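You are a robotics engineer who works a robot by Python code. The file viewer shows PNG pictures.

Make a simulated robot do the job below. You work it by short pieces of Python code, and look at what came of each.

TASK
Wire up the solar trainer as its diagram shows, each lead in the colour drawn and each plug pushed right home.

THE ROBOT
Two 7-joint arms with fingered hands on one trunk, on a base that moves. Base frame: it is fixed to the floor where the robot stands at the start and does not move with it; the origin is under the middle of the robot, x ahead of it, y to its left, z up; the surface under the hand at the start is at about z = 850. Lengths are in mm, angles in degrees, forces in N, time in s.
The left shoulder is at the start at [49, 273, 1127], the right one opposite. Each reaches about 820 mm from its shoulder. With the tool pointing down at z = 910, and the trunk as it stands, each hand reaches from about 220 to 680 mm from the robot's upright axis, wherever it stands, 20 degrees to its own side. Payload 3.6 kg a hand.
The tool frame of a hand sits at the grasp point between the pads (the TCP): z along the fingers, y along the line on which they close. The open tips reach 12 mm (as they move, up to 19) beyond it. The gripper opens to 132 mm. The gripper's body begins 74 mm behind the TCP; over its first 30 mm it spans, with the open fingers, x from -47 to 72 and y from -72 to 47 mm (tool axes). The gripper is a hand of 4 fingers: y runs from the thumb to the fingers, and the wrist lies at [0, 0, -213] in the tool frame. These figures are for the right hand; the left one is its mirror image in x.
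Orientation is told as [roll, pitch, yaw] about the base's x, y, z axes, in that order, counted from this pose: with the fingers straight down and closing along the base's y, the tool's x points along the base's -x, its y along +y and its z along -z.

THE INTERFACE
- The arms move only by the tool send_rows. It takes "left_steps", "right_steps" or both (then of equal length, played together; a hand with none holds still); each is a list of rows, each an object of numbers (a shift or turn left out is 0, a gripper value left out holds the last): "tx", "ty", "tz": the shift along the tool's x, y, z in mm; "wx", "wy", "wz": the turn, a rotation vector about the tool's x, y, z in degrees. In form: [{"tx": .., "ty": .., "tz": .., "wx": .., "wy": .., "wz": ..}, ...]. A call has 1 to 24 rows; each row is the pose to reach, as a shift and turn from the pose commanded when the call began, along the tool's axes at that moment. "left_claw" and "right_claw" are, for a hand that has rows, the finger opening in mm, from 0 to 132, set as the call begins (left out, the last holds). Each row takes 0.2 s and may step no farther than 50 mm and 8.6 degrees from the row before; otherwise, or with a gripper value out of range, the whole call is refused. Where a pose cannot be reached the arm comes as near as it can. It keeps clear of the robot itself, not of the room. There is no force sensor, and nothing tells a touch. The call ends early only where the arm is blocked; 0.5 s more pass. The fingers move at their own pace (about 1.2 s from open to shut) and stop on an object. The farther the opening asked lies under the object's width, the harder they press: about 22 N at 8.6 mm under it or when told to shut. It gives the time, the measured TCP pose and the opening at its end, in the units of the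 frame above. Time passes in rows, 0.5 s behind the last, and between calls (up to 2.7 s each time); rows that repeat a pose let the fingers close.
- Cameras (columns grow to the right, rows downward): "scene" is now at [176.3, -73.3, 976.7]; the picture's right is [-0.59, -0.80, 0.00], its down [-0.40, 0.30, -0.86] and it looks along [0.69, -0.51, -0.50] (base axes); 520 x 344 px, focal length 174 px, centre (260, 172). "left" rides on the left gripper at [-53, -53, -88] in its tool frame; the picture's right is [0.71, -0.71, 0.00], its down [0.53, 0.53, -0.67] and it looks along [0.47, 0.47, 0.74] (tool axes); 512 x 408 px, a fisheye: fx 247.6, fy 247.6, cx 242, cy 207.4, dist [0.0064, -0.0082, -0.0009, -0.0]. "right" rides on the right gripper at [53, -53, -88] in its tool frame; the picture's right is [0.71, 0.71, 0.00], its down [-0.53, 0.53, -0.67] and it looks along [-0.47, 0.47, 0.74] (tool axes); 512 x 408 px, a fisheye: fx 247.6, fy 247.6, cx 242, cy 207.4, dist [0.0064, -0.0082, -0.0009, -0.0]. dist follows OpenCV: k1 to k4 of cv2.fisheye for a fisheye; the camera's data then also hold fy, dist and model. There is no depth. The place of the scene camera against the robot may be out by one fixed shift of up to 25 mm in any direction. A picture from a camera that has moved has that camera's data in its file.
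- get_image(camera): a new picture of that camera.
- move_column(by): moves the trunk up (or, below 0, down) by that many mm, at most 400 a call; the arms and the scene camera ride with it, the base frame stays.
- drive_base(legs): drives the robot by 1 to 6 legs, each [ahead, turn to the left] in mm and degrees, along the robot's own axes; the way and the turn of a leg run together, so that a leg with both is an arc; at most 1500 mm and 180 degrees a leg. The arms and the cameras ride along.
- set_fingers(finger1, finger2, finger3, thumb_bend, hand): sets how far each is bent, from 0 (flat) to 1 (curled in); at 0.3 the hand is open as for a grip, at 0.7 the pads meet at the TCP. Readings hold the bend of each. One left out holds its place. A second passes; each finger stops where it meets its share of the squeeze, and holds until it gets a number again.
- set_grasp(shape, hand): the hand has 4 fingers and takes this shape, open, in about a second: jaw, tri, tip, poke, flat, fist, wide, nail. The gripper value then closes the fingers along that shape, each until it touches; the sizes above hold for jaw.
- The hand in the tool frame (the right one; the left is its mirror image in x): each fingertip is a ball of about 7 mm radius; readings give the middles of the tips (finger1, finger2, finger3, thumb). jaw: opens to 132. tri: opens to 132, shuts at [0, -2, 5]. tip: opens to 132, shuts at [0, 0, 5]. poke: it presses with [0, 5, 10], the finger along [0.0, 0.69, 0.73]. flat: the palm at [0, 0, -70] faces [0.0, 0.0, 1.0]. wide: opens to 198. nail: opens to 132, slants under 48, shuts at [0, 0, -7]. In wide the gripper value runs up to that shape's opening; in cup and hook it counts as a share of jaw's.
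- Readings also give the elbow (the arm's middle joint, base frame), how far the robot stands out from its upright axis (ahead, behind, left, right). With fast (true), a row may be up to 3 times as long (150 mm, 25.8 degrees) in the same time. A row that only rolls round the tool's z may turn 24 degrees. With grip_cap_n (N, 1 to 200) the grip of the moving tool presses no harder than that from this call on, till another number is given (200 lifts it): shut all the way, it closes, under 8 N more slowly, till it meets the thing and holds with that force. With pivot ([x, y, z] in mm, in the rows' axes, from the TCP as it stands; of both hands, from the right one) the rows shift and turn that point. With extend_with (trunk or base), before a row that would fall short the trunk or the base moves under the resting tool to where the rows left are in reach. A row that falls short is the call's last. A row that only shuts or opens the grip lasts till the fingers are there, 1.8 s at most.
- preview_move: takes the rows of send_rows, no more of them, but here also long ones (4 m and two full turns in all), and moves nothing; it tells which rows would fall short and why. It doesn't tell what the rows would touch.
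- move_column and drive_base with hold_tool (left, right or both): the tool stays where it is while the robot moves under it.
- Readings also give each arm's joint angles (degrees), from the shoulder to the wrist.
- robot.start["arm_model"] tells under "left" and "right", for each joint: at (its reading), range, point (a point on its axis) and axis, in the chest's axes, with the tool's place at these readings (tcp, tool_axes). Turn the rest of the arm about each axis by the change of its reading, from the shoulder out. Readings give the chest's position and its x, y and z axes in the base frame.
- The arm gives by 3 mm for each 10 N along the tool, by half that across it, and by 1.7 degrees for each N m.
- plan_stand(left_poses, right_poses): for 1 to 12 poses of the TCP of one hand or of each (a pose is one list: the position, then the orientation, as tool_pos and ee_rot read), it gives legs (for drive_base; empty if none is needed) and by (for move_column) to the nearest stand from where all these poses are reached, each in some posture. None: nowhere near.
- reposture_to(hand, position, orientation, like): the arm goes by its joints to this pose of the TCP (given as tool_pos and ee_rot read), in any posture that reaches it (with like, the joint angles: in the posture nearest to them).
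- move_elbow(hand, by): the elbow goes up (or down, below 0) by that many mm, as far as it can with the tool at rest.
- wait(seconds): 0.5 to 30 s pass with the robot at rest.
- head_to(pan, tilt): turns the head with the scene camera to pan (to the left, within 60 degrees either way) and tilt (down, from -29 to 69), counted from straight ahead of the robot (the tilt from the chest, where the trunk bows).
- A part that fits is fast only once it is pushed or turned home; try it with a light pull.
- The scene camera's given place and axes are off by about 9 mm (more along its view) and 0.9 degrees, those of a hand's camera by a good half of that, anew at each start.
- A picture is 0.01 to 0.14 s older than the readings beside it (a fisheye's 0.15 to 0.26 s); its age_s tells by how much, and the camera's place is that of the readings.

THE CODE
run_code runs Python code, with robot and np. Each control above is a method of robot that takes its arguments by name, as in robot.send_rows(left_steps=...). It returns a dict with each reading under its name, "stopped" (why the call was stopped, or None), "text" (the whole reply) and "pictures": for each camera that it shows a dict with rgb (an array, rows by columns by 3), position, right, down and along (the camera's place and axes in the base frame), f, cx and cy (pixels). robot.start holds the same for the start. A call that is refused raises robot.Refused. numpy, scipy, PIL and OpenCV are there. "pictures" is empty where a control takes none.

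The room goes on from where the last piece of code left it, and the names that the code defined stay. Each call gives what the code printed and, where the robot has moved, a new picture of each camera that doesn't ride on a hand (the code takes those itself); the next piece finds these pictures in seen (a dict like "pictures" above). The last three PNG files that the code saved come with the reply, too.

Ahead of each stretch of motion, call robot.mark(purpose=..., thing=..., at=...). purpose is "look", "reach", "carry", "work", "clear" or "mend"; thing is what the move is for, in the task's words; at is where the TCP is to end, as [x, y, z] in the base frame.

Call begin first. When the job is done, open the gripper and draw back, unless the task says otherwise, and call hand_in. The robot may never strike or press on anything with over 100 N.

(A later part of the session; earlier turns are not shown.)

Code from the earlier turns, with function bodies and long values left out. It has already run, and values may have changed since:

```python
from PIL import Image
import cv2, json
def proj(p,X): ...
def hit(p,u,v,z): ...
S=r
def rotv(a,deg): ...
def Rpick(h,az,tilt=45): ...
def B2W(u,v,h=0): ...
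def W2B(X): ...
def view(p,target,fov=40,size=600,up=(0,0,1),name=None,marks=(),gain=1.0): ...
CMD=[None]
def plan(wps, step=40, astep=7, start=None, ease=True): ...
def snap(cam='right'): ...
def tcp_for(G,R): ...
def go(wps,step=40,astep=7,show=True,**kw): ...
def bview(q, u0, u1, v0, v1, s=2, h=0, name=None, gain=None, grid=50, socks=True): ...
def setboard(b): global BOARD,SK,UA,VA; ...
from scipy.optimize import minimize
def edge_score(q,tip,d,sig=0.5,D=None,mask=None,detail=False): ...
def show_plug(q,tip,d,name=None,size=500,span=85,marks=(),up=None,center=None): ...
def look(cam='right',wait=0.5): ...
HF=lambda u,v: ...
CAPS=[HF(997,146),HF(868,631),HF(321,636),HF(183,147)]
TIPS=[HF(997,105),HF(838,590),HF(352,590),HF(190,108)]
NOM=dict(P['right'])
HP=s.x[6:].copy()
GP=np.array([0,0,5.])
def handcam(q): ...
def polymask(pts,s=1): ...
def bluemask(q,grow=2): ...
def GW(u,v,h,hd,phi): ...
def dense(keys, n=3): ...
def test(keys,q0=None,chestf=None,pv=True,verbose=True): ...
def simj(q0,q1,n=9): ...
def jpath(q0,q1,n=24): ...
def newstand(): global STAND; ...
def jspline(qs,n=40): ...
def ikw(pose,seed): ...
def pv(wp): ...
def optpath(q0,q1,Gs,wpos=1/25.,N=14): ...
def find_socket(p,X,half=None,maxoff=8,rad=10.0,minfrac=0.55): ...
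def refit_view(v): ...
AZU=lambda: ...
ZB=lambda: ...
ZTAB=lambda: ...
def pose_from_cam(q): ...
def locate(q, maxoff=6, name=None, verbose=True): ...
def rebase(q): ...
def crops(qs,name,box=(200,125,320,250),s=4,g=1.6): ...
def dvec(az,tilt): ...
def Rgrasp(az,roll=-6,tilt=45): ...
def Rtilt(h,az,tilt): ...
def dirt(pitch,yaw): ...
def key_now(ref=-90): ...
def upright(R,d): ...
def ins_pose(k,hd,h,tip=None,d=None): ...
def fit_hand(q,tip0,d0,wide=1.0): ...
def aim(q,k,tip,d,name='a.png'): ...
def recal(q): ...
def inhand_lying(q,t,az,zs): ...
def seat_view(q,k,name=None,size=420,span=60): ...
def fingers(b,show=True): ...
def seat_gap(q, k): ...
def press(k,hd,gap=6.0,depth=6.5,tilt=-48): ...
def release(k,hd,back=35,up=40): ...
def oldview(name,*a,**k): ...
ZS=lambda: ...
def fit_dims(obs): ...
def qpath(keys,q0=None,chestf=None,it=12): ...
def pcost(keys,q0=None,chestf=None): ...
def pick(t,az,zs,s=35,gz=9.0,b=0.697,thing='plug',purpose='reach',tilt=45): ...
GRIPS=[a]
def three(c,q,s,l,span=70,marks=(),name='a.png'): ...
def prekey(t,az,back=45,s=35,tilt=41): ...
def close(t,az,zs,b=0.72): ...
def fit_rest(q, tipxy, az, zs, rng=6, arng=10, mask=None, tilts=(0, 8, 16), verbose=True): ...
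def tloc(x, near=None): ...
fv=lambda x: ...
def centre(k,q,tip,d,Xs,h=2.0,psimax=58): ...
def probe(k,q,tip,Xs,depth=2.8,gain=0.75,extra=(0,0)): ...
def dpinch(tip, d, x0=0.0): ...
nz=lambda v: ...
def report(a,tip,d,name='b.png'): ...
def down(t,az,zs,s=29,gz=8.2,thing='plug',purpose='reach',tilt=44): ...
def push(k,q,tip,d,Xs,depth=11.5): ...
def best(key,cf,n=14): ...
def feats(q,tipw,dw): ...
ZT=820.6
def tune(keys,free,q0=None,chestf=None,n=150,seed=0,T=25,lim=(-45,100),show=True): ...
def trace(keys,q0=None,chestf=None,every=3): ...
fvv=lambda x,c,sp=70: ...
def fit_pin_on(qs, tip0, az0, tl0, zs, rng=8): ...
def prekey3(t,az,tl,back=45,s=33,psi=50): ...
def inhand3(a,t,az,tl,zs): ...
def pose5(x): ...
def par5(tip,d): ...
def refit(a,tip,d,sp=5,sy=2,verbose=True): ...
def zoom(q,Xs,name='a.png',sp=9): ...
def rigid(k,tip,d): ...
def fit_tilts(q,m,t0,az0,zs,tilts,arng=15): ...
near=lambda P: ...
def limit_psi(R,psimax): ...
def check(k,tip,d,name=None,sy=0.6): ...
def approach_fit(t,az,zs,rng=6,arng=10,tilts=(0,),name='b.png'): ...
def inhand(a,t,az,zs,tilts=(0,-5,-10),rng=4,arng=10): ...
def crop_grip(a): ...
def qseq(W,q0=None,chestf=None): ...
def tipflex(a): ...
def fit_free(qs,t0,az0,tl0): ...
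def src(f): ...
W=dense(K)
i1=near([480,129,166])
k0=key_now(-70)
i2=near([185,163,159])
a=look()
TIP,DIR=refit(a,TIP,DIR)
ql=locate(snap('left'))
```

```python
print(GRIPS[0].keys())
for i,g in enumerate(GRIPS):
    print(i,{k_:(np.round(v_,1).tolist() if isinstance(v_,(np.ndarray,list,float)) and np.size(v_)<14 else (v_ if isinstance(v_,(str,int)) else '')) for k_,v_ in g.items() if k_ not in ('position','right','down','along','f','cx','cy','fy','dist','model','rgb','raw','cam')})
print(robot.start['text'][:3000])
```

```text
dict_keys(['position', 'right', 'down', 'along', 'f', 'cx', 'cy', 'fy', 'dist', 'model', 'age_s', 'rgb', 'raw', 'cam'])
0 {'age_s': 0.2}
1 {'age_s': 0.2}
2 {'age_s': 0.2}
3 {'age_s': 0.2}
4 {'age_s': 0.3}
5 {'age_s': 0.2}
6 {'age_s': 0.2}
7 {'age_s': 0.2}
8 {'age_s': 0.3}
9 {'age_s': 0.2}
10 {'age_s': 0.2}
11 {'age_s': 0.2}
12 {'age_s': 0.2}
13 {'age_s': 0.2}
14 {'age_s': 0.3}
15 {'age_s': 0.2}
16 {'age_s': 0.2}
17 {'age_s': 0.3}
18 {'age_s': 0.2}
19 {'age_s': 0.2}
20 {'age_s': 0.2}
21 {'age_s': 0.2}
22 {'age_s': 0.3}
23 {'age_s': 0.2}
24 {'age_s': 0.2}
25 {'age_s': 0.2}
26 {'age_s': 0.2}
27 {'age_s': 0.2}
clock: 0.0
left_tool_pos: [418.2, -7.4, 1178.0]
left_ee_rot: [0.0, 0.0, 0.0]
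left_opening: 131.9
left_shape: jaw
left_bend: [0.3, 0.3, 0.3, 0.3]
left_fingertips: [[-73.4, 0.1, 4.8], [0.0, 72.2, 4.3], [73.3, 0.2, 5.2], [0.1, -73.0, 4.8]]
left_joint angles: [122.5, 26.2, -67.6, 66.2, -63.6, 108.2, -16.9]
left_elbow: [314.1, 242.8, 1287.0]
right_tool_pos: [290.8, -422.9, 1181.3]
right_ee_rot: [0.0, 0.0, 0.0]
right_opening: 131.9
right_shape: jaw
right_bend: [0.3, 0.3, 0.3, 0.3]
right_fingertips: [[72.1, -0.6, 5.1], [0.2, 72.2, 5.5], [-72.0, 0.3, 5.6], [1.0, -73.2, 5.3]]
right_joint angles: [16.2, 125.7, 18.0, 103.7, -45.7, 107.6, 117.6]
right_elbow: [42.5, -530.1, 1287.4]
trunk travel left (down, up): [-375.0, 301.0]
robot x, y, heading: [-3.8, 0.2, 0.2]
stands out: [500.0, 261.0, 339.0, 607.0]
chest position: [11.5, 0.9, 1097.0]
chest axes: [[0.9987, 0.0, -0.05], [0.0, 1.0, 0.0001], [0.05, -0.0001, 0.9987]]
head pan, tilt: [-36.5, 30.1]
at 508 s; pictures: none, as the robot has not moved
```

```python
a=snap('right'); qt=handcam(a)
im=a['rgb'][150:400,80:420].astype(float); im=(255*np.clip(im/200,0,1)**0.7).astype(np.uint8)
s=3.5; im=cv2.resize(im,None,fx=s,fy=s,interpolation=cv2.INTER_CUBIC)
for f in S['right_fingertips']:
    u,v=(proj(qt,np.array(f))-[80,150]+0.5)*s; cv2.drawMarker(im,(int(u),int(v)),(255,0,0),0,12,1)
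for y in range(0,61,10):
    for z in range(-50,11,10):
        u,v=(proj(qt,np.array([7.,y,z]))-[80,150]+0.5)*s; cv2.circle(im,(int(u),int(v)),2,(255,255,0) if (y and z) else (255,0,255),-1)
Image.fromarray(im).save('a.png')
ims=[]
for g in GRIPS:
    c_=g['rgb'][135:245,185:295]; gg=min(3.5,235/max(np.percentile(c_.max(2),90),1)); ims.append(cv2.resize(np.clip(c_*float(gg),0,255).astype(np.uint8),(200,200),interpolation=cv2.INTER_CUBIC))
Image.fromarray(np.vstack([np.hstack(ims[i:i+7]) for i in range(0,28,7)])).save('b.png')
```

```text
at 508 s; pictures: a.png, b.png
```

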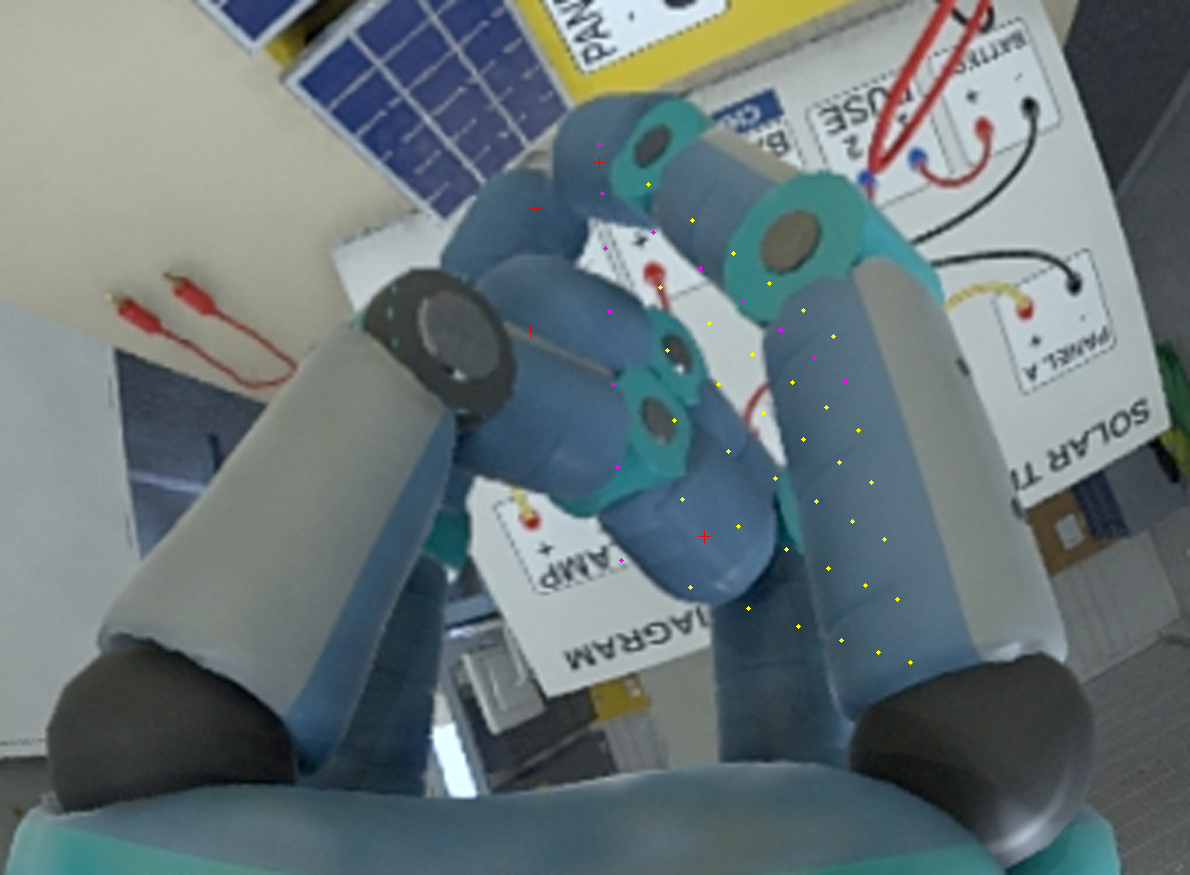

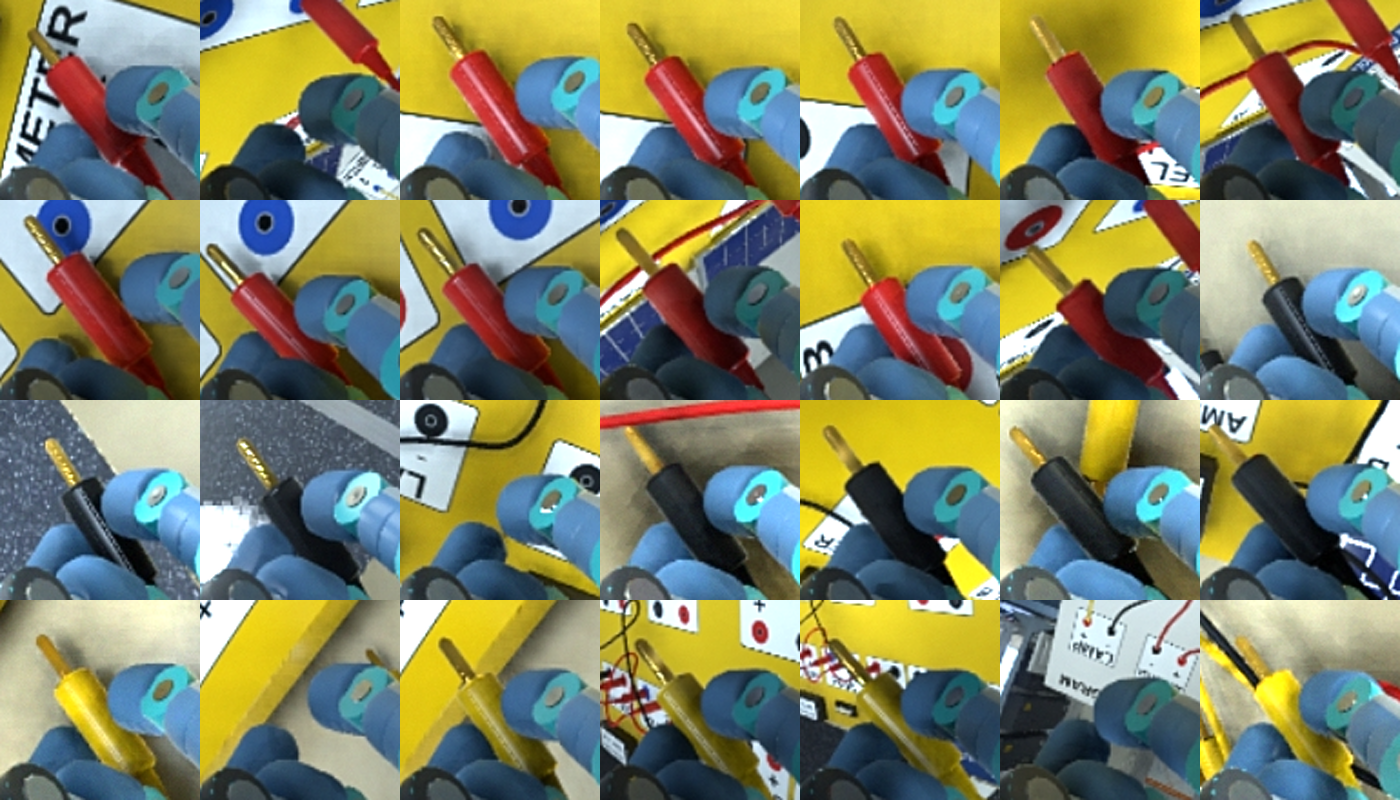

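```python
pics=[(k_,v_) for k_,v_ in globals().items() if isinstance(v_,dict) and 'rgb' in v_ and v_.get('cam')=='right' and k_[0].isupper()]
print([k_ for k_,_ in pics])
ims=[]
for k_,g in pics:
    c_=g['rgb'][135:245,185:295]; gg=min(3.5,235/max(np.percentile(c_.max(2),90),1)); im=cv2.resize(np.clip(c_*float(gg),0,255).astype(np.uint8),(165,165),interpolation=cv2.INTER_CUBIC); cv2.putText(im,k_,(2,160),0,0.5,(0,255,0),1); ims.append(im)
while len(ims)%9: ims.append(ims[0]*0)
Image.fromarray(np.vstack([np.hstack(ims[i:i+9]) for i in range(0,len(ims),9)])).save('b.png')
```

```text
['A1', 'A2', 'A3', 'A3b', 'A4', 'A5', 'A6', 'A7', 'A8', 'A9', 'A10', 'A11', 'A12', 'A13', 'A14', 'A15', 'A16', 'A17', 'B1', 'B2', 'B3', 'G2', 'B4', 'B5', 'B6', 'B7', 'B8', 'C0', 'C1', 'C2', 'C3', 'D0', 'D1', 'D2', 'E0', 'E1', 'E2', 'F0', 'F1', 'F2', 'G0', 'G1', 'G3', 'G4', 'G5', 'G6', 'G7', 'H0', 'H1', 'H2', 'H3', 'H4', 'I0', 'I1', 'I2', 'I3', 'I4', 'I5', 'I6', 'J0', 'PILE', 'PILE2', 'PILE3', 'PILE4']
at 508 s; pictures: b.png
```

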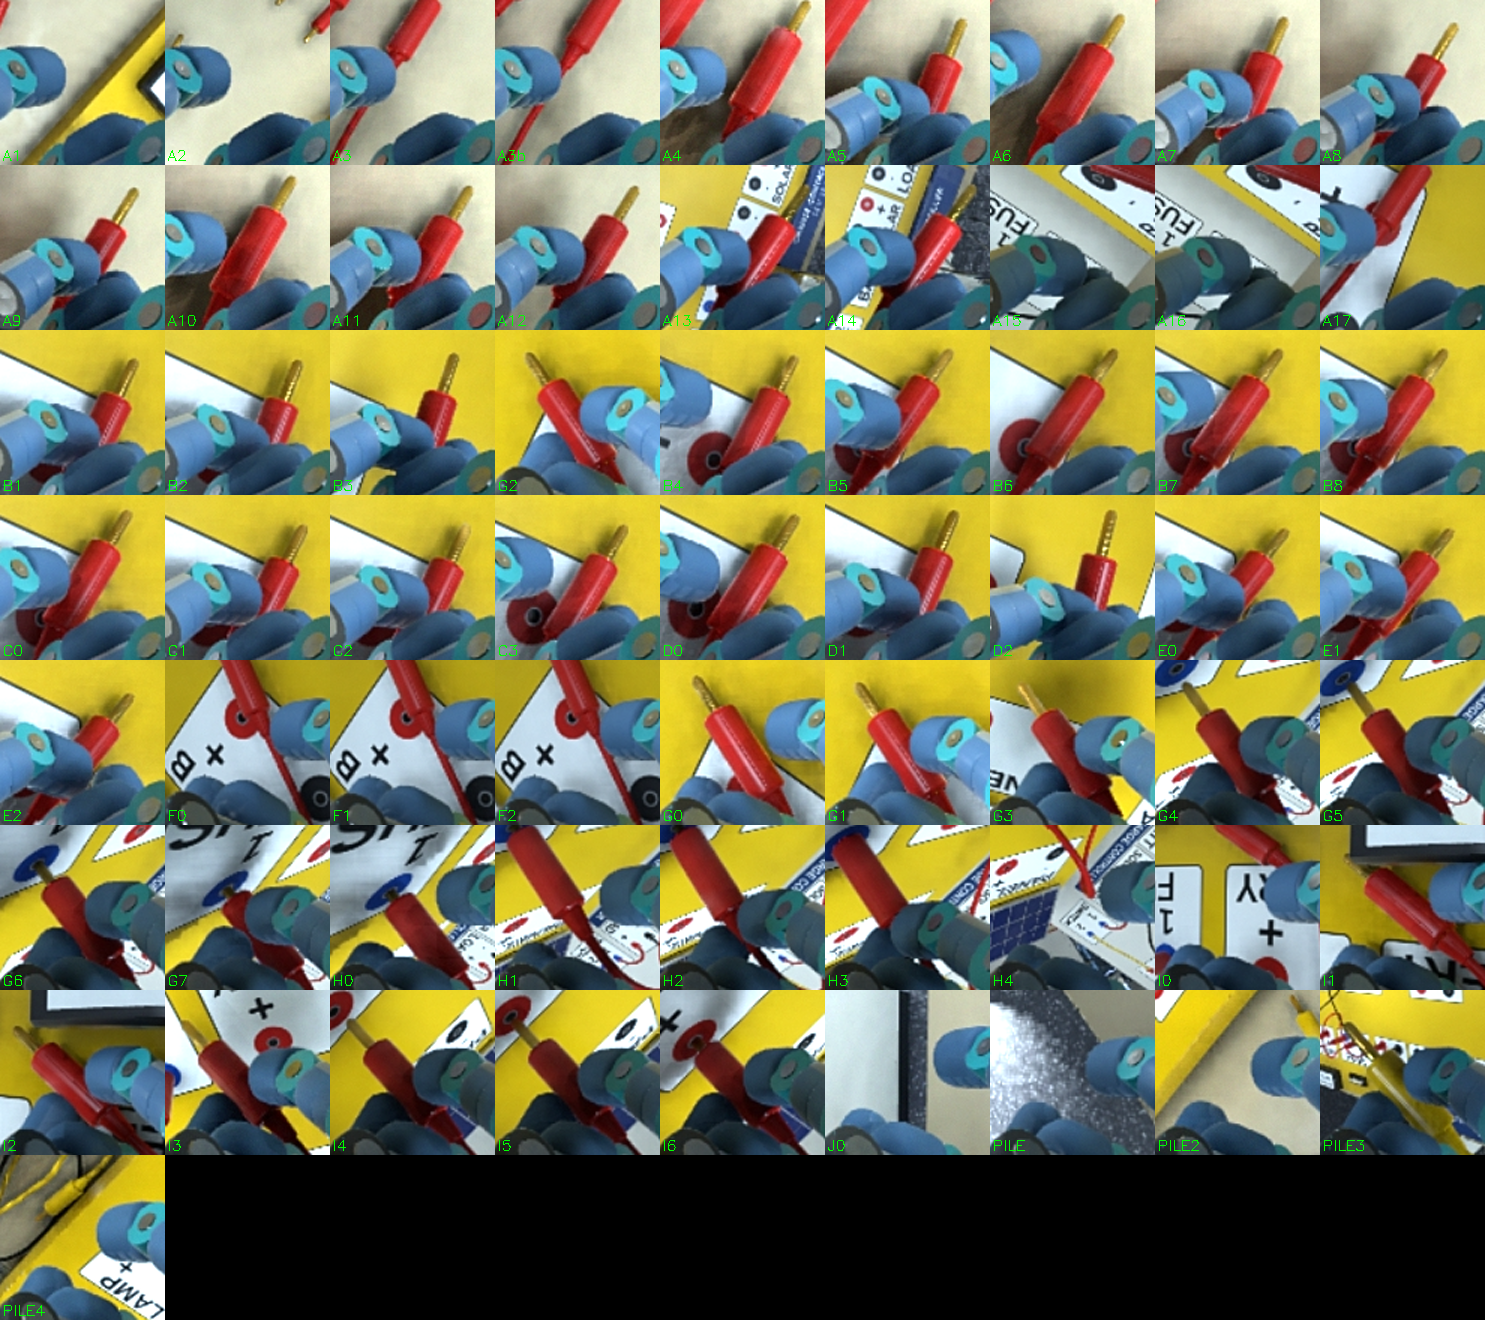

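```python
t0_,d0_=pose5(np.array([30,2.5,0,50,0.]))
for nm in ['G1','G2','G3','G4','G5','G6','I2','I3','I4','I5']:
    g=globals()[nm]; t_,d_=t0_,d0_
    best_=None
    for al in (26,29,32):
        for ps in (44,56):
            tt,dd=pose5(np.array([al,2.5,0,ps,0.])); t_,d_=refit(g,tt,dd,sp=8,sy=4,verbose=False)
            m=bluemask(g); m[:165]=0; sc_=edge_score(handcam(g),t_,d_,0.4,None,m)
            if best_ is None or sc_>best_[0]: best_=(sc_,t_,d_)
    pos,R=pose_from_cam(g)
    print(nm,par5(best_[1],best_[2]).round(1),'dp',round(dpinch(best_[1],best_[2]),1),'score',round(best_[0]),'G',W2B(pos+R@GP).round(),'plug dir z',(R@best_[2])[2].round(2))
```

```text
G1 [34.7  2.9  0.1 50.2 -2. ] dp 3.1 score 49 G [206.  98.   9.] plug dir z 0.08
G2 [34.7  2.8  0.1 50.1 -1.9] dp 3.1 score 50 G [206.  98.   9.] plug dir z 0.08
G3 [36.2  3.7 -0.1 45.6 -4.9] dp 3.4 score 47 G [165.  63.  79.] plug dir z -0.7
G4 [35.2  2.9  0.1 50.1 -2.9] dp 3.1 score 61 G [112.   0.  46.] plug dir z -1.0
G5 [35.2  2.9  0.1 48.7 -3.3] dp 3.2 score 59 G [111.  -0.  41.] plug dir z -1.0
G6 [35.5  4.   0.1 45.7 -8.5] dp 4.2 score 56 G [111.  -1.  31.] plug dir z -1.0
I2 [ 34.    2.7  -0.1  57.  -11.9] dp 2.5 score 43 G [ 56. -56.  10.] plug dir z 0.21
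I3 [ 36.5   1.7  -0.3  49.1 -10. ] dp 1.1 score 52 G [ 53. -30.  68.] plug dir z -0.69
I4 [38.   3.  -0.5 50.6 -9.5] dp 1.9 score 58 G [46. -4. 51.] plug dir z -0.99
I5 [32.9  2.3 -0.1 62.4 -3. ] dp 2.2 score 37 G [46. -3. 41.] plug dir z -0.95
at 508 s; pictures: none, as the robot has not moved
```

```python
ql=locate(snap('left')); qs_=snap('scene')
c=B2W(570,120,-10)
im1=view(ql,c,fvv(ql,c,90),600,up=VA,gain=1.5)[0]
c2=B2W(300,120,0)
im2=view(ql,c2,fvv(ql,c2,90),600,up=VA,gain=1.2)[0]
Image.fromarray(np.hstack([im1,im2])).save('a.png')
print(W2B(ql['position']).round())
print(np.round(key_now(-80),1))
```

```text
located by 9 sockets: shift [ 0.1 -0.5  0.4] rot [0.01 0.08 0.12] rms 0.05
[-152.   -4.  712.]
[183.  162.5 154.8 -80.7  70. ]
at 508 s; pictures: a.png
```

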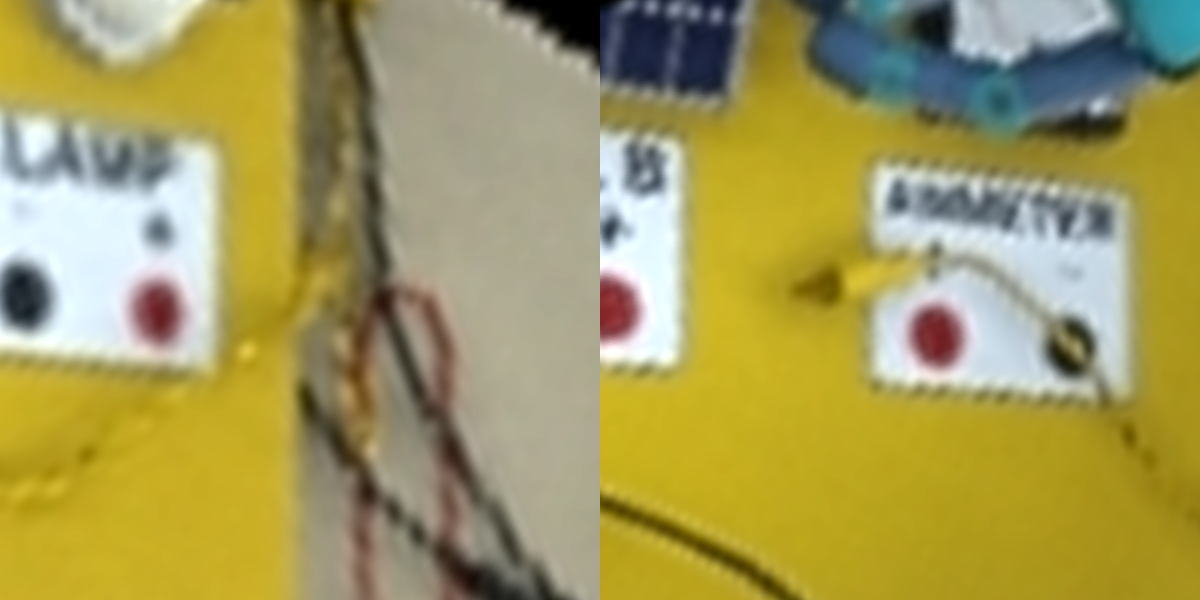

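```python
t=B2W(592,135,-14); az=AZU()+30; tl=24
k0=key_now(-80); k1=prekey3(t,az,tl,back=58,s=30,psi=48); print(np.round(k1,1))
K=[tuple(k0),(360,140,125,-78,45),k1]
trace(K,every=2); W=dense(K)
if pv(W):
    robot.mark(purpose="mend",thing="yellow lead's plug at the board's edge",at=list(W[-1][0].round()))
    fingers(0.65)
    go(W,step=40,astep=7,show=False)
    a=look(); q=locate(a); rebase(q); print(S['right_joint angles'],S['right_fingertips'])
    c=B2W(570,120,-5); im=view(q,c,fvv(q,c,55),600,gain=1.3)[0]
    Image.fromarray(np.hstack([im,cv2.resize(a['rgb'],(753,600),interpolation=cv2.INTER_CUBIC)])).save('b.png')
```

```text
[552.7 112.3  53.4 -74.6  27. ]
[223. 158. 155.] [  9.  95. -56. 125.  73. -31. -23.] 0.0
[299. 148. 143.] [  2. 100. -58. 130.  57. -35. -12.] 0.0
[373. 138. 127.] [ -5. 102. -61. 132.  42. -38.  -3.] 0.0
[445. 128. 104.] [-13. 100. -64. 130.  27. -41.   4.] 0.0
[516. 117.  75.] [-20.  95. -67. 123.  14. -43.  10.] 0.0
[551. 112.  58.] [-24.  92. -68. 118.   8. -42.  12.] 0.0
  preview 11 rows: every row is in reach
  tips [13.7, 1.0, 6.5] [-14.9, 0.3, 5.3]
located by 5 sockets: shift [-0.4  0.2  0.3] rot [ 0.04 -0.04 -0.03] rms 0.08
[-24.7, 91.8, -66.9, 118.3, 7.1, -42.3, 12.1] [[15.5, -0.1, 5.6], [-0.5, -6.0, -22.6], [-14.9, 0.3, 5.3], [0.1, 23.1, -37.6]]
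at 512 s; pictures: scene, b.png
```

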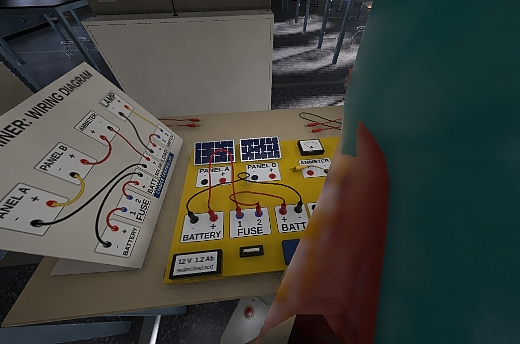

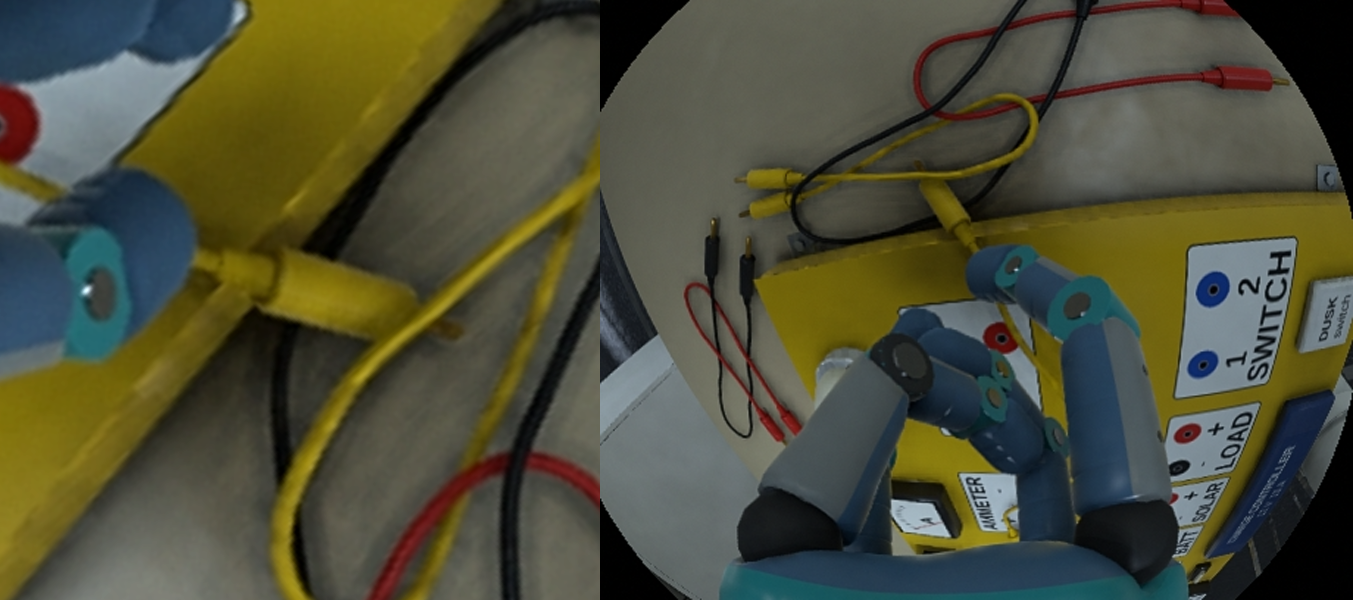

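```python
ql=locate(snap('left'),verbose=False)
m=bluemask(a)
im,vq=view(q,c,fvv(q,c,55),600)
for nm,(u,v) in dict(tip=(465,333),front=(398,315),tail=(280,279),relief=(222,263)).items():
    print(nm,[ (h_,W2B(hit(vq,u,v,ZB()+h_))[:2].round(1).tolist()) for h_ in (-28,-20,-10,0,4)])
print(W2B(q['position']).round(1), ZB())
t0=hit(vq,462,333,ZT+2)
res=[]
for tl0 in (20,32,45):
    t2,az2,tl2=fit_pin_on([(q,m,1)],t0,AZU()+35,tl0,ZT,rng=4)
t3,az3,tl3=fit_free([(q,m,1)],t2,az2,tl2)
for tt,aa,ll in ((t2,az2,tl2),(t3,az3,tl3)):
    print([W2B(tt-s_*dvec(aa,ll)).round(1) for s_ in (0,16,30,46,55)])
Image.fromarray(np.hstack([show_plug(q,t2,dvec(az2,tl2),size=500),show_plug(q,t3,dvec(az3,tl3),size=500),show_plug(ql,t2,dvec(az2,tl2),size=500,span=120,up=VA)])).save('b.png')
```

```text
tip [(-28, [597.0, 139.2]), (-20, [597.3, 136.4]), (-10, [597.6, 132.8]), (0, [598.0, 129.3]), (4, [598.1, 127.9])]
front [(-28, [584.1, 134.1]), (-20, [585.0, 131.5]), (-10, [586.0, 128.3]), (0, [587.1, 125.0]), (4, [587.5, 123.7])]
tail [(-28, [560.4, 125.8]), (-20, [562.3, 123.6]), (-10, [564.8, 120.8]), (0, [567.2, 118.0]), (4, [568.1, 116.9])]
relief [(-28, [548.8, 121.3]), (-20, [551.2, 119.3]), (-10, [554.3, 116.8]), (0, [557.4, 114.3]), (4, [558.6, 113.3])]
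[603.1  76.6 154.8] 856.2121196845939
  tip [595.5 141.  -28.9] heading 35.2 tilt 34.0 score 59.7
  tip [588.3 139.4 -29.4] heading 49.9 tilt 53.1 score 62.6
  tip [588.3 139.4 -29.4] heading 50.0 tilt 53.1 score 62.6
  two-view: tip [588.9 135.9 -20.2] heading 50.3 tilt 54.0 axis over table at s=32 35.5 score 63.9
[array([588.3, 139.4, -29.4]), array([582.1, 132. , -16.7]), array([576.7, 125.6,  -5.5]), array([570.5, 118.2,   7.3]), array([567. , 114.1,  14.5])]
[array([588.9, 135.9, -20.2]), array([582.9, 128.7,  -7.3]), array([577.6, 122.3,   4. ]), array([571.6, 115.1,  17. ]), array([568.2, 111. ,  24.3])]
at 512 s; pictures: b.png
```

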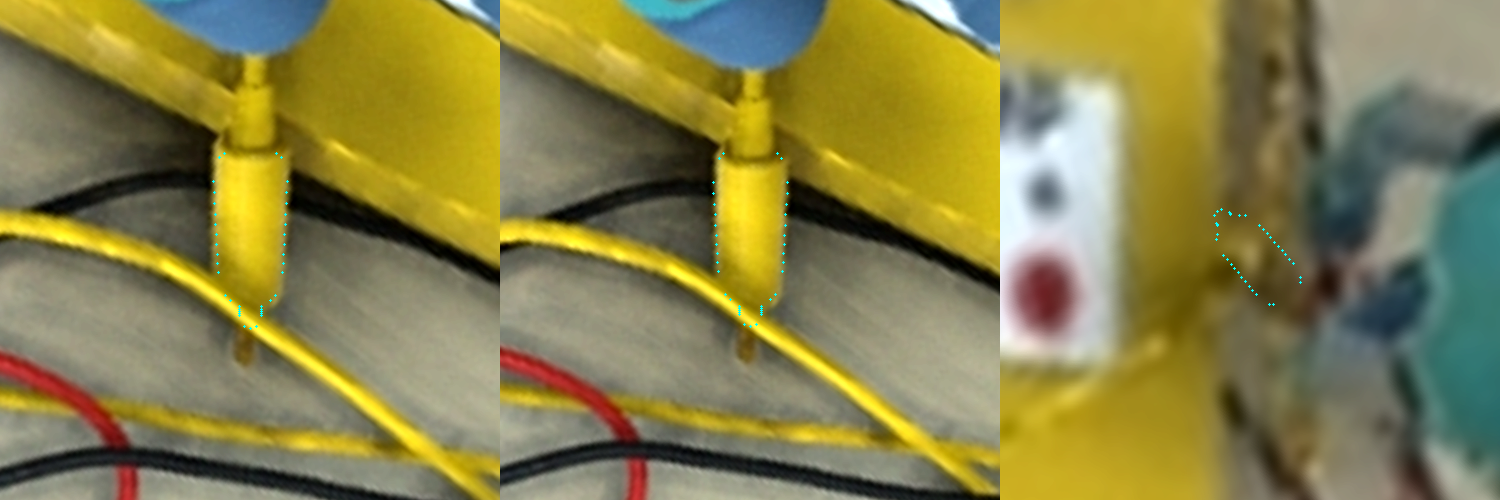

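```python
t,az,tl=fit_tilts(q,m,B2W(597,139.5,-28),AZU()+35,ZT,(28,31,34,37,40),arng=6)
d=dvec(az,tl); print([W2B(t-s_*d).round(1) for s_ in (0,16,33,46,56)])
show_plug(q,t,d,name='b.png',size=600)
def handpts(x0):
    P_=[]
    for sg in (1,-1):
        ch=[((sg*x0,0,5.5),6.5),((sg*(x0+13),0,-10),8),((sg*(x0+26),0,-31),10),((sg*38,0,-80),11)]
        for (p1,r1),(p2,r2) in zip(ch,ch[1:]):
            for w in np.linspace(0,1,5): P_.append((*(np.array(p1)*(1-w)+np.array(p2)*w),r1*(1-w)+r2*w))
    P_+= [(0,12,-19.5,7.5),(0,24,-23,8),(0,35,-27,10),(0,38,-55,11),(53,-53,-88,18)]
    return np.array(P_,float)
def clear_board(p,R,x0=15):
    H=handpts(x0); B=np.array([W2B(p+R@h_[:3]) for h_ in H])
    dd=np.linalg.norm(np.maximum(0,np.c_[np.maximum(B[:,0]-557.5,-43-B[:,0]),np.maximum(B[:,1]-255,-125-B[:,1]),B[:,2]]),axis=1)-H[:,3]
    dt=B[:,2]+(ZB()-ZT)-H[:,3]
    return round(dd.min(),1),int(dd.argmin()),round(dt.min(),1)
for roll in (-30,-20,-10,0,10,20,30):
    R=rotv(d,roll)@Rpick('right',az,90-48-tl); G=t-33*d
    print(roll,clear_board(tcp_for(G,R),R,14),np.round(R[:,0],2),round(np.degrees(np.arctan2(R[0,0],-R[1,0]))-AZU()))
```

```text
28 58.3 [596.3 141.  -28.8] 31.9
31 59.2 [595.9 140.9 -28.9] 33.3
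34 59.7 [595.5 140.9 -28.9] 35.2
37 58.6 [595.1 140.7 -29. ] 36.4
40 58.5 [595.4 141.  -29.1] 37.0
[array([595.5, 140.9, -28.9]), array([584.6, 133.3, -20. ]), array([573.1, 125.2, -10.5]), array([564.3, 119. ,  -3.2]), array([557.5, 114.2,   2.4])]
-30 (np.float64(-9.0), 22, np.float64(12.4)) [-0.71 -0.57  0.41] 53
-20 (np.float64(-8.3), 21, np.float64(14.2)) [-0.81 -0.51  0.28] 47
-10 (np.float64(-7.7), 19, np.float64(16.1)) [-0.89 -0.44  0.14] 41
0 (np.float64(-6.8), 18, np.float64(18.1)) [-0.94 -0.35 -0.  ] 35
10 (np.float64(-2.4), 18, np.float64(16.1)) [-0.96 -0.26 -0.14] 30
20 (np.float64(0.9), 17, np.float64(14.2)) [-0.95 -0.15 -0.28] 24
30 (np.float64(4.2), 17, np.float64(12.4)) [-0.91 -0.04 -0.41] 17
at 512 s; pictures: b.png
```

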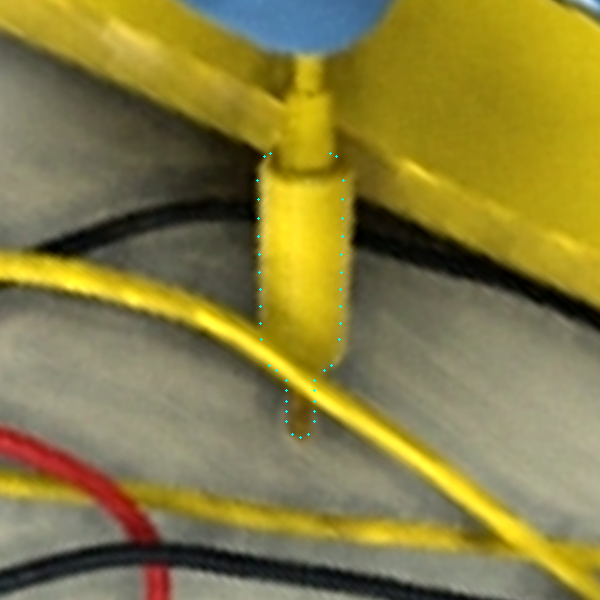

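```python
Q1=q; M1=m
R=rotv(d,28)@Rpick('right',az,90-48-tl); G=t-33*d
p1=tcp_for(G,R)-24*R[:,2]
print([clear_board(tcp_for(G,R)-b_*R[:,2],R,15.5) for b_ in (0,5,10,15,24)], qseq([(p1,R)]).round())
robot.mark(purpose="reach",thing="yellow lead's plug at the board's edge",at=list(tcp_for(G,R).round()))
go([(p1,R)],step=20,astep=6,show=False)
a=look(); q=locate(a); rebase(q); m=bluemask(a)
t2,az2,tl2=fit_tilts(q,m,t,az,ZT,(31,34,37),arng=6)
def fit_multi(qs,t0,az0,tl0):
    def pose(x): d=dvec(x[3]*3,x[4]*3); return x[:3]+30*d,d
    sc=lambda x,sig:-sum(w*edge_score(qq,*pose(x),sig,None,m) for qq,m,w in qs)
    x=np.r_[t0-30*dvec(az0,tl0),az0/3,tl0/3]
    for sig in (0.7,0.4): r=minimize(sc,x,args=(sig,),method='Nelder-Mead',options=dict(initial_simplex=x+np.vstack([0*x,np.eye(5)*0.6]),xatol=.03,fatol=.005,maxfev=600)); x=r.x
    t,d=pose(x); print('  multi: tip',W2B(t).round(1),'heading',round(x[3]*3-AZU(),1),'tilt',round(x[4]*3,1),'s33',W2B(t-33*d).round(1),'score',round(-r.fun,1)); return t,x[3]*3,x[4]*3
t3,az3,tl3=fit_multi([(Q1,M1,1),(q,m,1)],t2,az2,tl2)
print(W2B(q['position']).round())
Image.fromarray(np.hstack([show_plug(q,t2,dvec(az2,tl2),size=500),show_plug(q,t3,dvec(az3,tl3),size=500),show_plug(Q1,t3,dvec(az3,tl3),size=500)])).save('b.png')
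```

```text
[(np.float64(3.4), 17, np.float64(12.1)), (np.float64(4.6), 16, np.float64(16.7)), (np.float64(5.8), 15, np.float64(21.3)), (np.float64(8.2), 15, np.float64(25.9)), (np.float64(14.5), 15, np.float64(34.2))] [[-43.  78. -55. 101. -47. -38.  61.   0.]]
located by 5 sockets: shift [-0.6  1.5 -1.6] rot [-0.18 -0.12  0.13] rms 0.18
31 44.8 [595.5 138.8 -28.9] 28.7
34 45.7 [595.  138.8 -28.9] 32.8
37 46.0 [594.9 138.8 -29. ] 37.3
  multi: tip [590.6 142.9 -34. ] heading 43.3 tilt 40.9 s33 [572.4 125.7 -12.4] score 105.5
[644.  49.  73.]
at 515 s; pictures: scene, b.png
```

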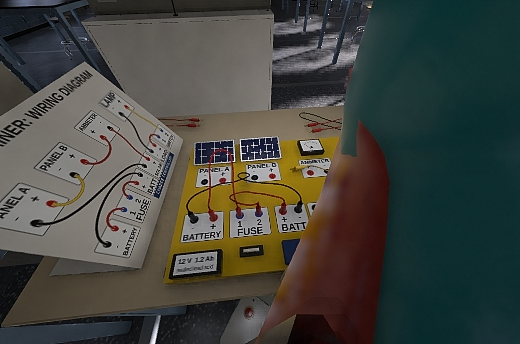

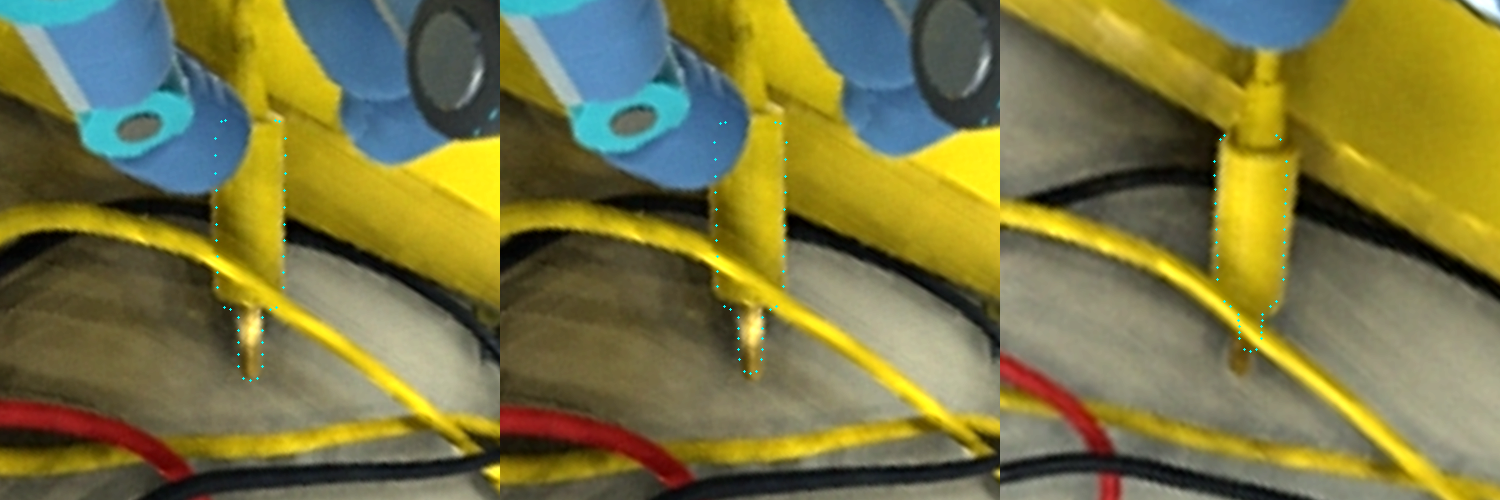

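```python
t=t2; az=AZU()+34.5; tl=35; d=dvec(az,tl)
R=rotv(d,28)@Rpick('right',az,90-49-tl); G=t-33*d
print(clear_board(tcp_for(G,R),R,15.5))
go([(tcp_for(G,R),R)],step=12,show=False)
a=look(); q=locate(a); m=bluemask(a)
t3,az3,tl3=fit_tilts(q,m,t,az,ZT,(32,35,38),arng=6)
pos,Rr=pose_from_cam(q); print('give',(pos-CMD[0][0]).round(1))
TIP,DIR=Rr.T@(t3-pos),Rr.T@dvec(az3,tl3); print(par5(TIP,DIR).round(1)); report(a,TIP,DIR)
```

```text
(np.float64(3.2), 16, np.float64(12.6))
located by 3 sockets: shift [ 0.4 -0.6 -1.2] rot [ 0.01 -0.04 -0.01] rms 0.03
32 46.0 [596.  141.6 -28.9] 32.0
35 46.9 [595.9 141.7 -29. ] 37.1
38 47.0 [595.4 141.5 -29.1] 41.9
give [ 0.2 -1.6  0.6]
[33.6 -2.   0.3 43.4 -3.8]
  along 33.6 offset x 0.3 dpinch -1.5 psi 43.0 tips [15.5, -0.1, 5.6] [-14.9, 0.3, 5.3] half 15.2
at 516 s; pictures: scene, b.png
```

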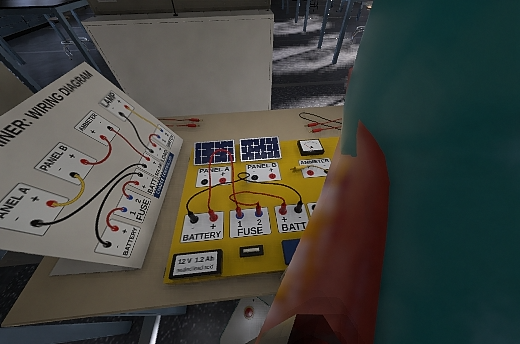

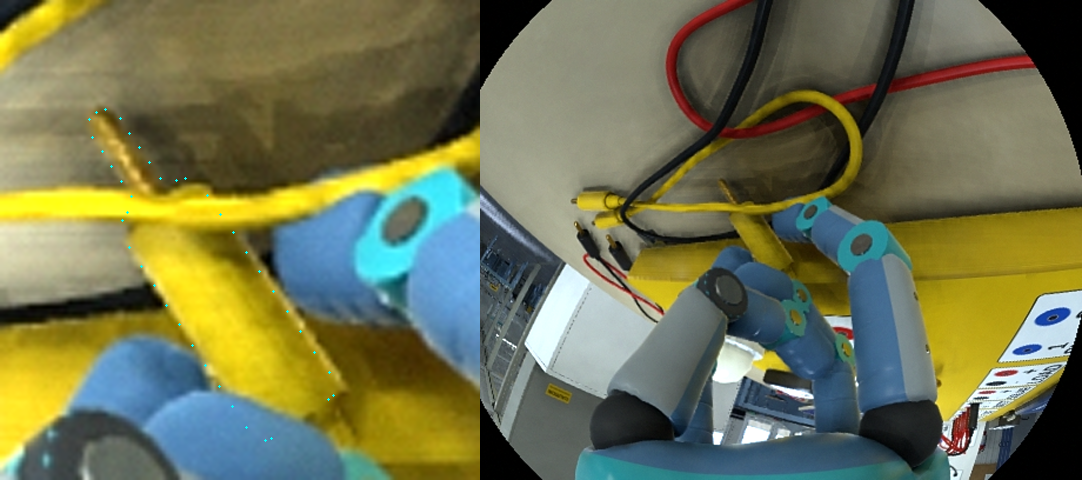

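```python
fingers(0.70)
a=look(wait=0); TIP,DIR=refit(a,TIP,DIR); report(a,TIP,DIR)
q=locate(a); print(W2B(pose_from_cam(q)[0]).round(1), W2B(CMD[0][0]).round(1))
```

```text
tips [7.1, 0.4, 6.8] [-12.5, 0.3, 7.8]
  refit along,delta,x,psi,yaw [33.9 -0.7 -0.2 47.6 -2.5] tip [ -1.6 -25.5  27.3] score 40.9
  along 33.9 offset x -0.2 dpinch -1.0 psi 48.0 tips [7.1, 0.4, 6.8] [-12.5, 0.3, 7.8] half 9.8
located by 3 sockets: shift [ 0.5 -0.6 -1.1] rot [ 0.   -0.03 -0.01] rms 0.04
[574.9 122.   -4.4] [572.9 121.6  -5.5]
at 518 s; pictures: scene, b.png
```

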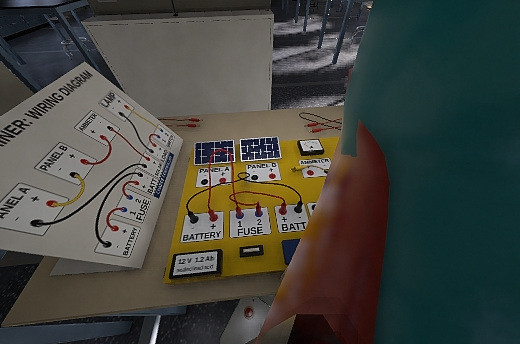

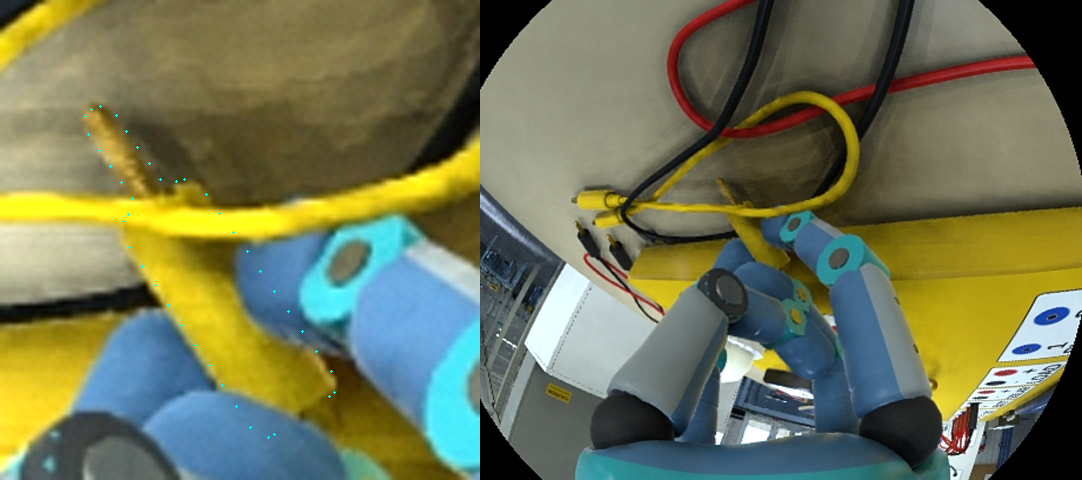

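```python
rebase(q)
p0,R0c=CMD[0]; d=R0c@DIR
W0=[(p0-12*d+[0,0,9],R0c)]
K=[(535,100,38,-84,36),(480,68,58,-84,42),(400,52,62,-84,50),(300,75,70,-84,60),(200,135,90,-83,72),(120,170,95,-82,84),(68,150,72,-82,92),(63,110,46,-82,94)]
q0=qseq(W0+[GW(*K[0])])[-1,:7]
free={(0,3):6,(1,3):10,(1,4):8,(2,3):10,(2,4):10,(3,3):10,(3,4):10,(4,3):10,(4,4):8,(5,3):8,(5,4):6,(6,3):4,(7,3):4}
K=tune(K,free,q0=q0,n=200,T=40)
trace(K,q0=q0,every=2)
W=W0+[GW(*K[0])]+dense(K)
print([clear_board(p_,R_,10)[0] for p_,R_ in plan(W,step=15)[:8]])
pv(W)
```

```text
cost 91.3 -> 29.2 in 199
[[535. 100.  38. -86.  36.]
 [480.  68.  58. -83.  39.]
 [400.  52.  62. -89.  43.]
 [300.  75.  70. -84.  48.]
 [200. 135.  90. -77.  60.]
 [120. 170.  95. -75.  76.]
 [ 68. 150.  72. -77.  92.]
 [ 63. 110.  46. -76.  94.]]
[505.  79.  57.] [-20.  92. -71. 122.   6. -35.  24.] 0.0
[435.  56.  65.] [-15.  89. -69. 130.  12. -44.  23.] 0.0
[361.  57.  70.] [ -7.  85. -68. 132.  21. -50.  19.] 0.0
[290.  79.  76.] [  4.  82. -66. 130.  33. -50.  10.] 0.0
[227. 120.  91.] [ 14.  83. -67. 124.  49. -42.  -6.] 0.0
[162. 157.  98.] [ 23.  80. -69. 112.  73. -31. -29.] 0.0
[103. 169.  96.] [ 22.  74. -64. 100. 105. -25. -62.] 0.0
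[ 70. 146.  71.] [ 13.  63. -54.  91. 119. -26. -83.] 0.0
[ 66. 112.  49.] [ 11.  58. -55.  91. 117. -23. -84.] 0.0
[np.float64(5.0), np.float64(5.2), np.float64(10.7), np.float64(21.2), np.float64(30.3), np.float64(36.9), np.float64(42.1), np.float64(46.1)]
  preview 21 rows: every row is in reach
at 518 s; pictures: scene
```

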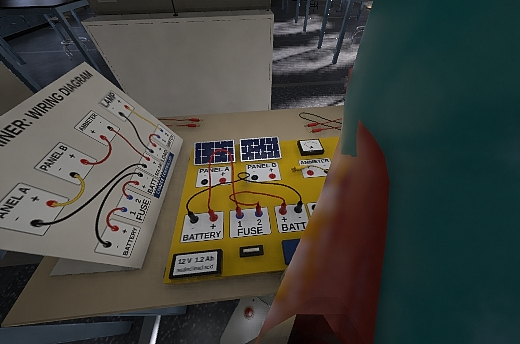

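```python
k='A+'
robot.mark(purpose="carry",thing="yellow lead's first plug to PANEL A +",at=list(ins_pose('A+',-78,13)[0].round()))
i1=near([480,68,62]); print(i1)
go(W[:i1],step=20,astep=6,show=False)
a=look(wait=0); TIP,DIR=refit(a,TIP,DIR); report(a,TIP,DIR); print(S['right_joint angles'])
```

```text
4
  refit along,delta,x,psi,yaw [34.  -1.1 -0.3 51.4  0.4] tip [ -0.1 -27.2  25.4] score 46.6
  along 34.0 offset x -0.3 dpinch -1.7 psi 51.0 tips [8.6, -0.4, 7.2] [-13.2, 0.9, 9.2] half 10.9
[-19.8, 91.6, -68.8, 126.7, 7.3, -39.3, 22.6]
at 520 s; pictures: scene, b.png
```

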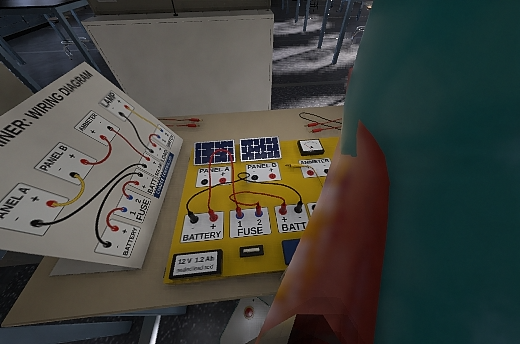

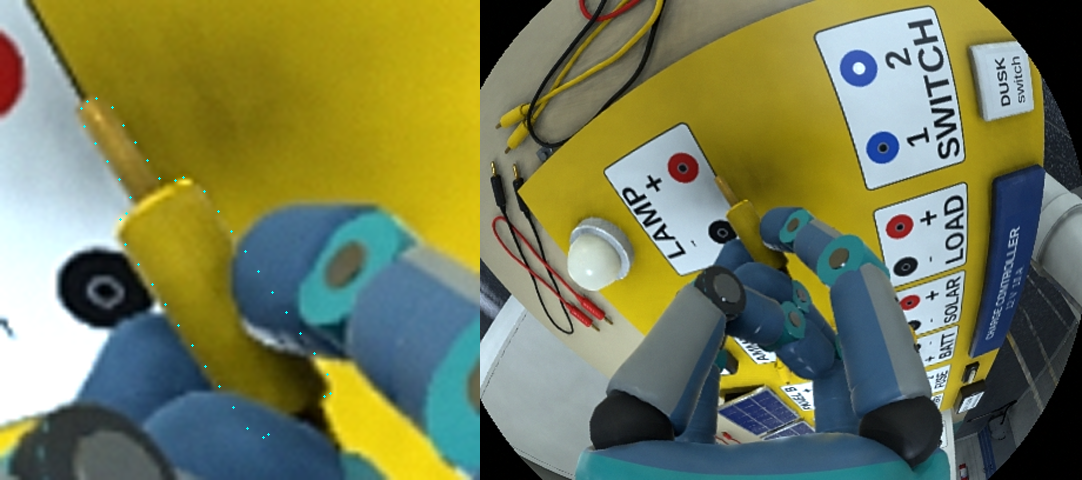

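```python
i2=near([103,169,96]); print(i1,i2,len(W))
go(W[i1:i2],step=36,astep=6,show=False)
a=look(); TIP,DIR=refit(a,TIP,DIR); report(a,TIP,DIR); print(S['right_joint angles'])
q=locate(a); print(W2B(pose_from_cam(q)[0]).round(1), W2B(CMD[0][0]).round(1))
ql=locate(snap('left')); bview(ql,-40,600,-60,280,s=1.8,h=0,name='a.png')
```

```text
4 15 18
  refit along,delta,x,psi,yaw [34.2 -0.9 -0.4 55.2  1.6] tip [  0.6 -28.6  23.7] score 53.1
  along 34.2 offset x -0.4 dpinch -1.7 psi 55.0 tips [8.6, -0.4, 7.2] [-13.2, 0.9, 9.2] half 10.9
[19.0, 73.7, -60.1, 100.6, 102.3, -26.5, -60.0]
located by 2 sockets: shift [ 0.1 -0.7 -0.9] rot [ 0.05 -0.03 -0.02] rms 0.02
[104.  170.   98.6] [103.5 169.3  96.2]
located by 9 sockets: shift [-0.  -0.6  0.4] rot [-0.    0.08  0.13] rms 0.05
at 524 s; pictures: scene, b.png, a.png
```

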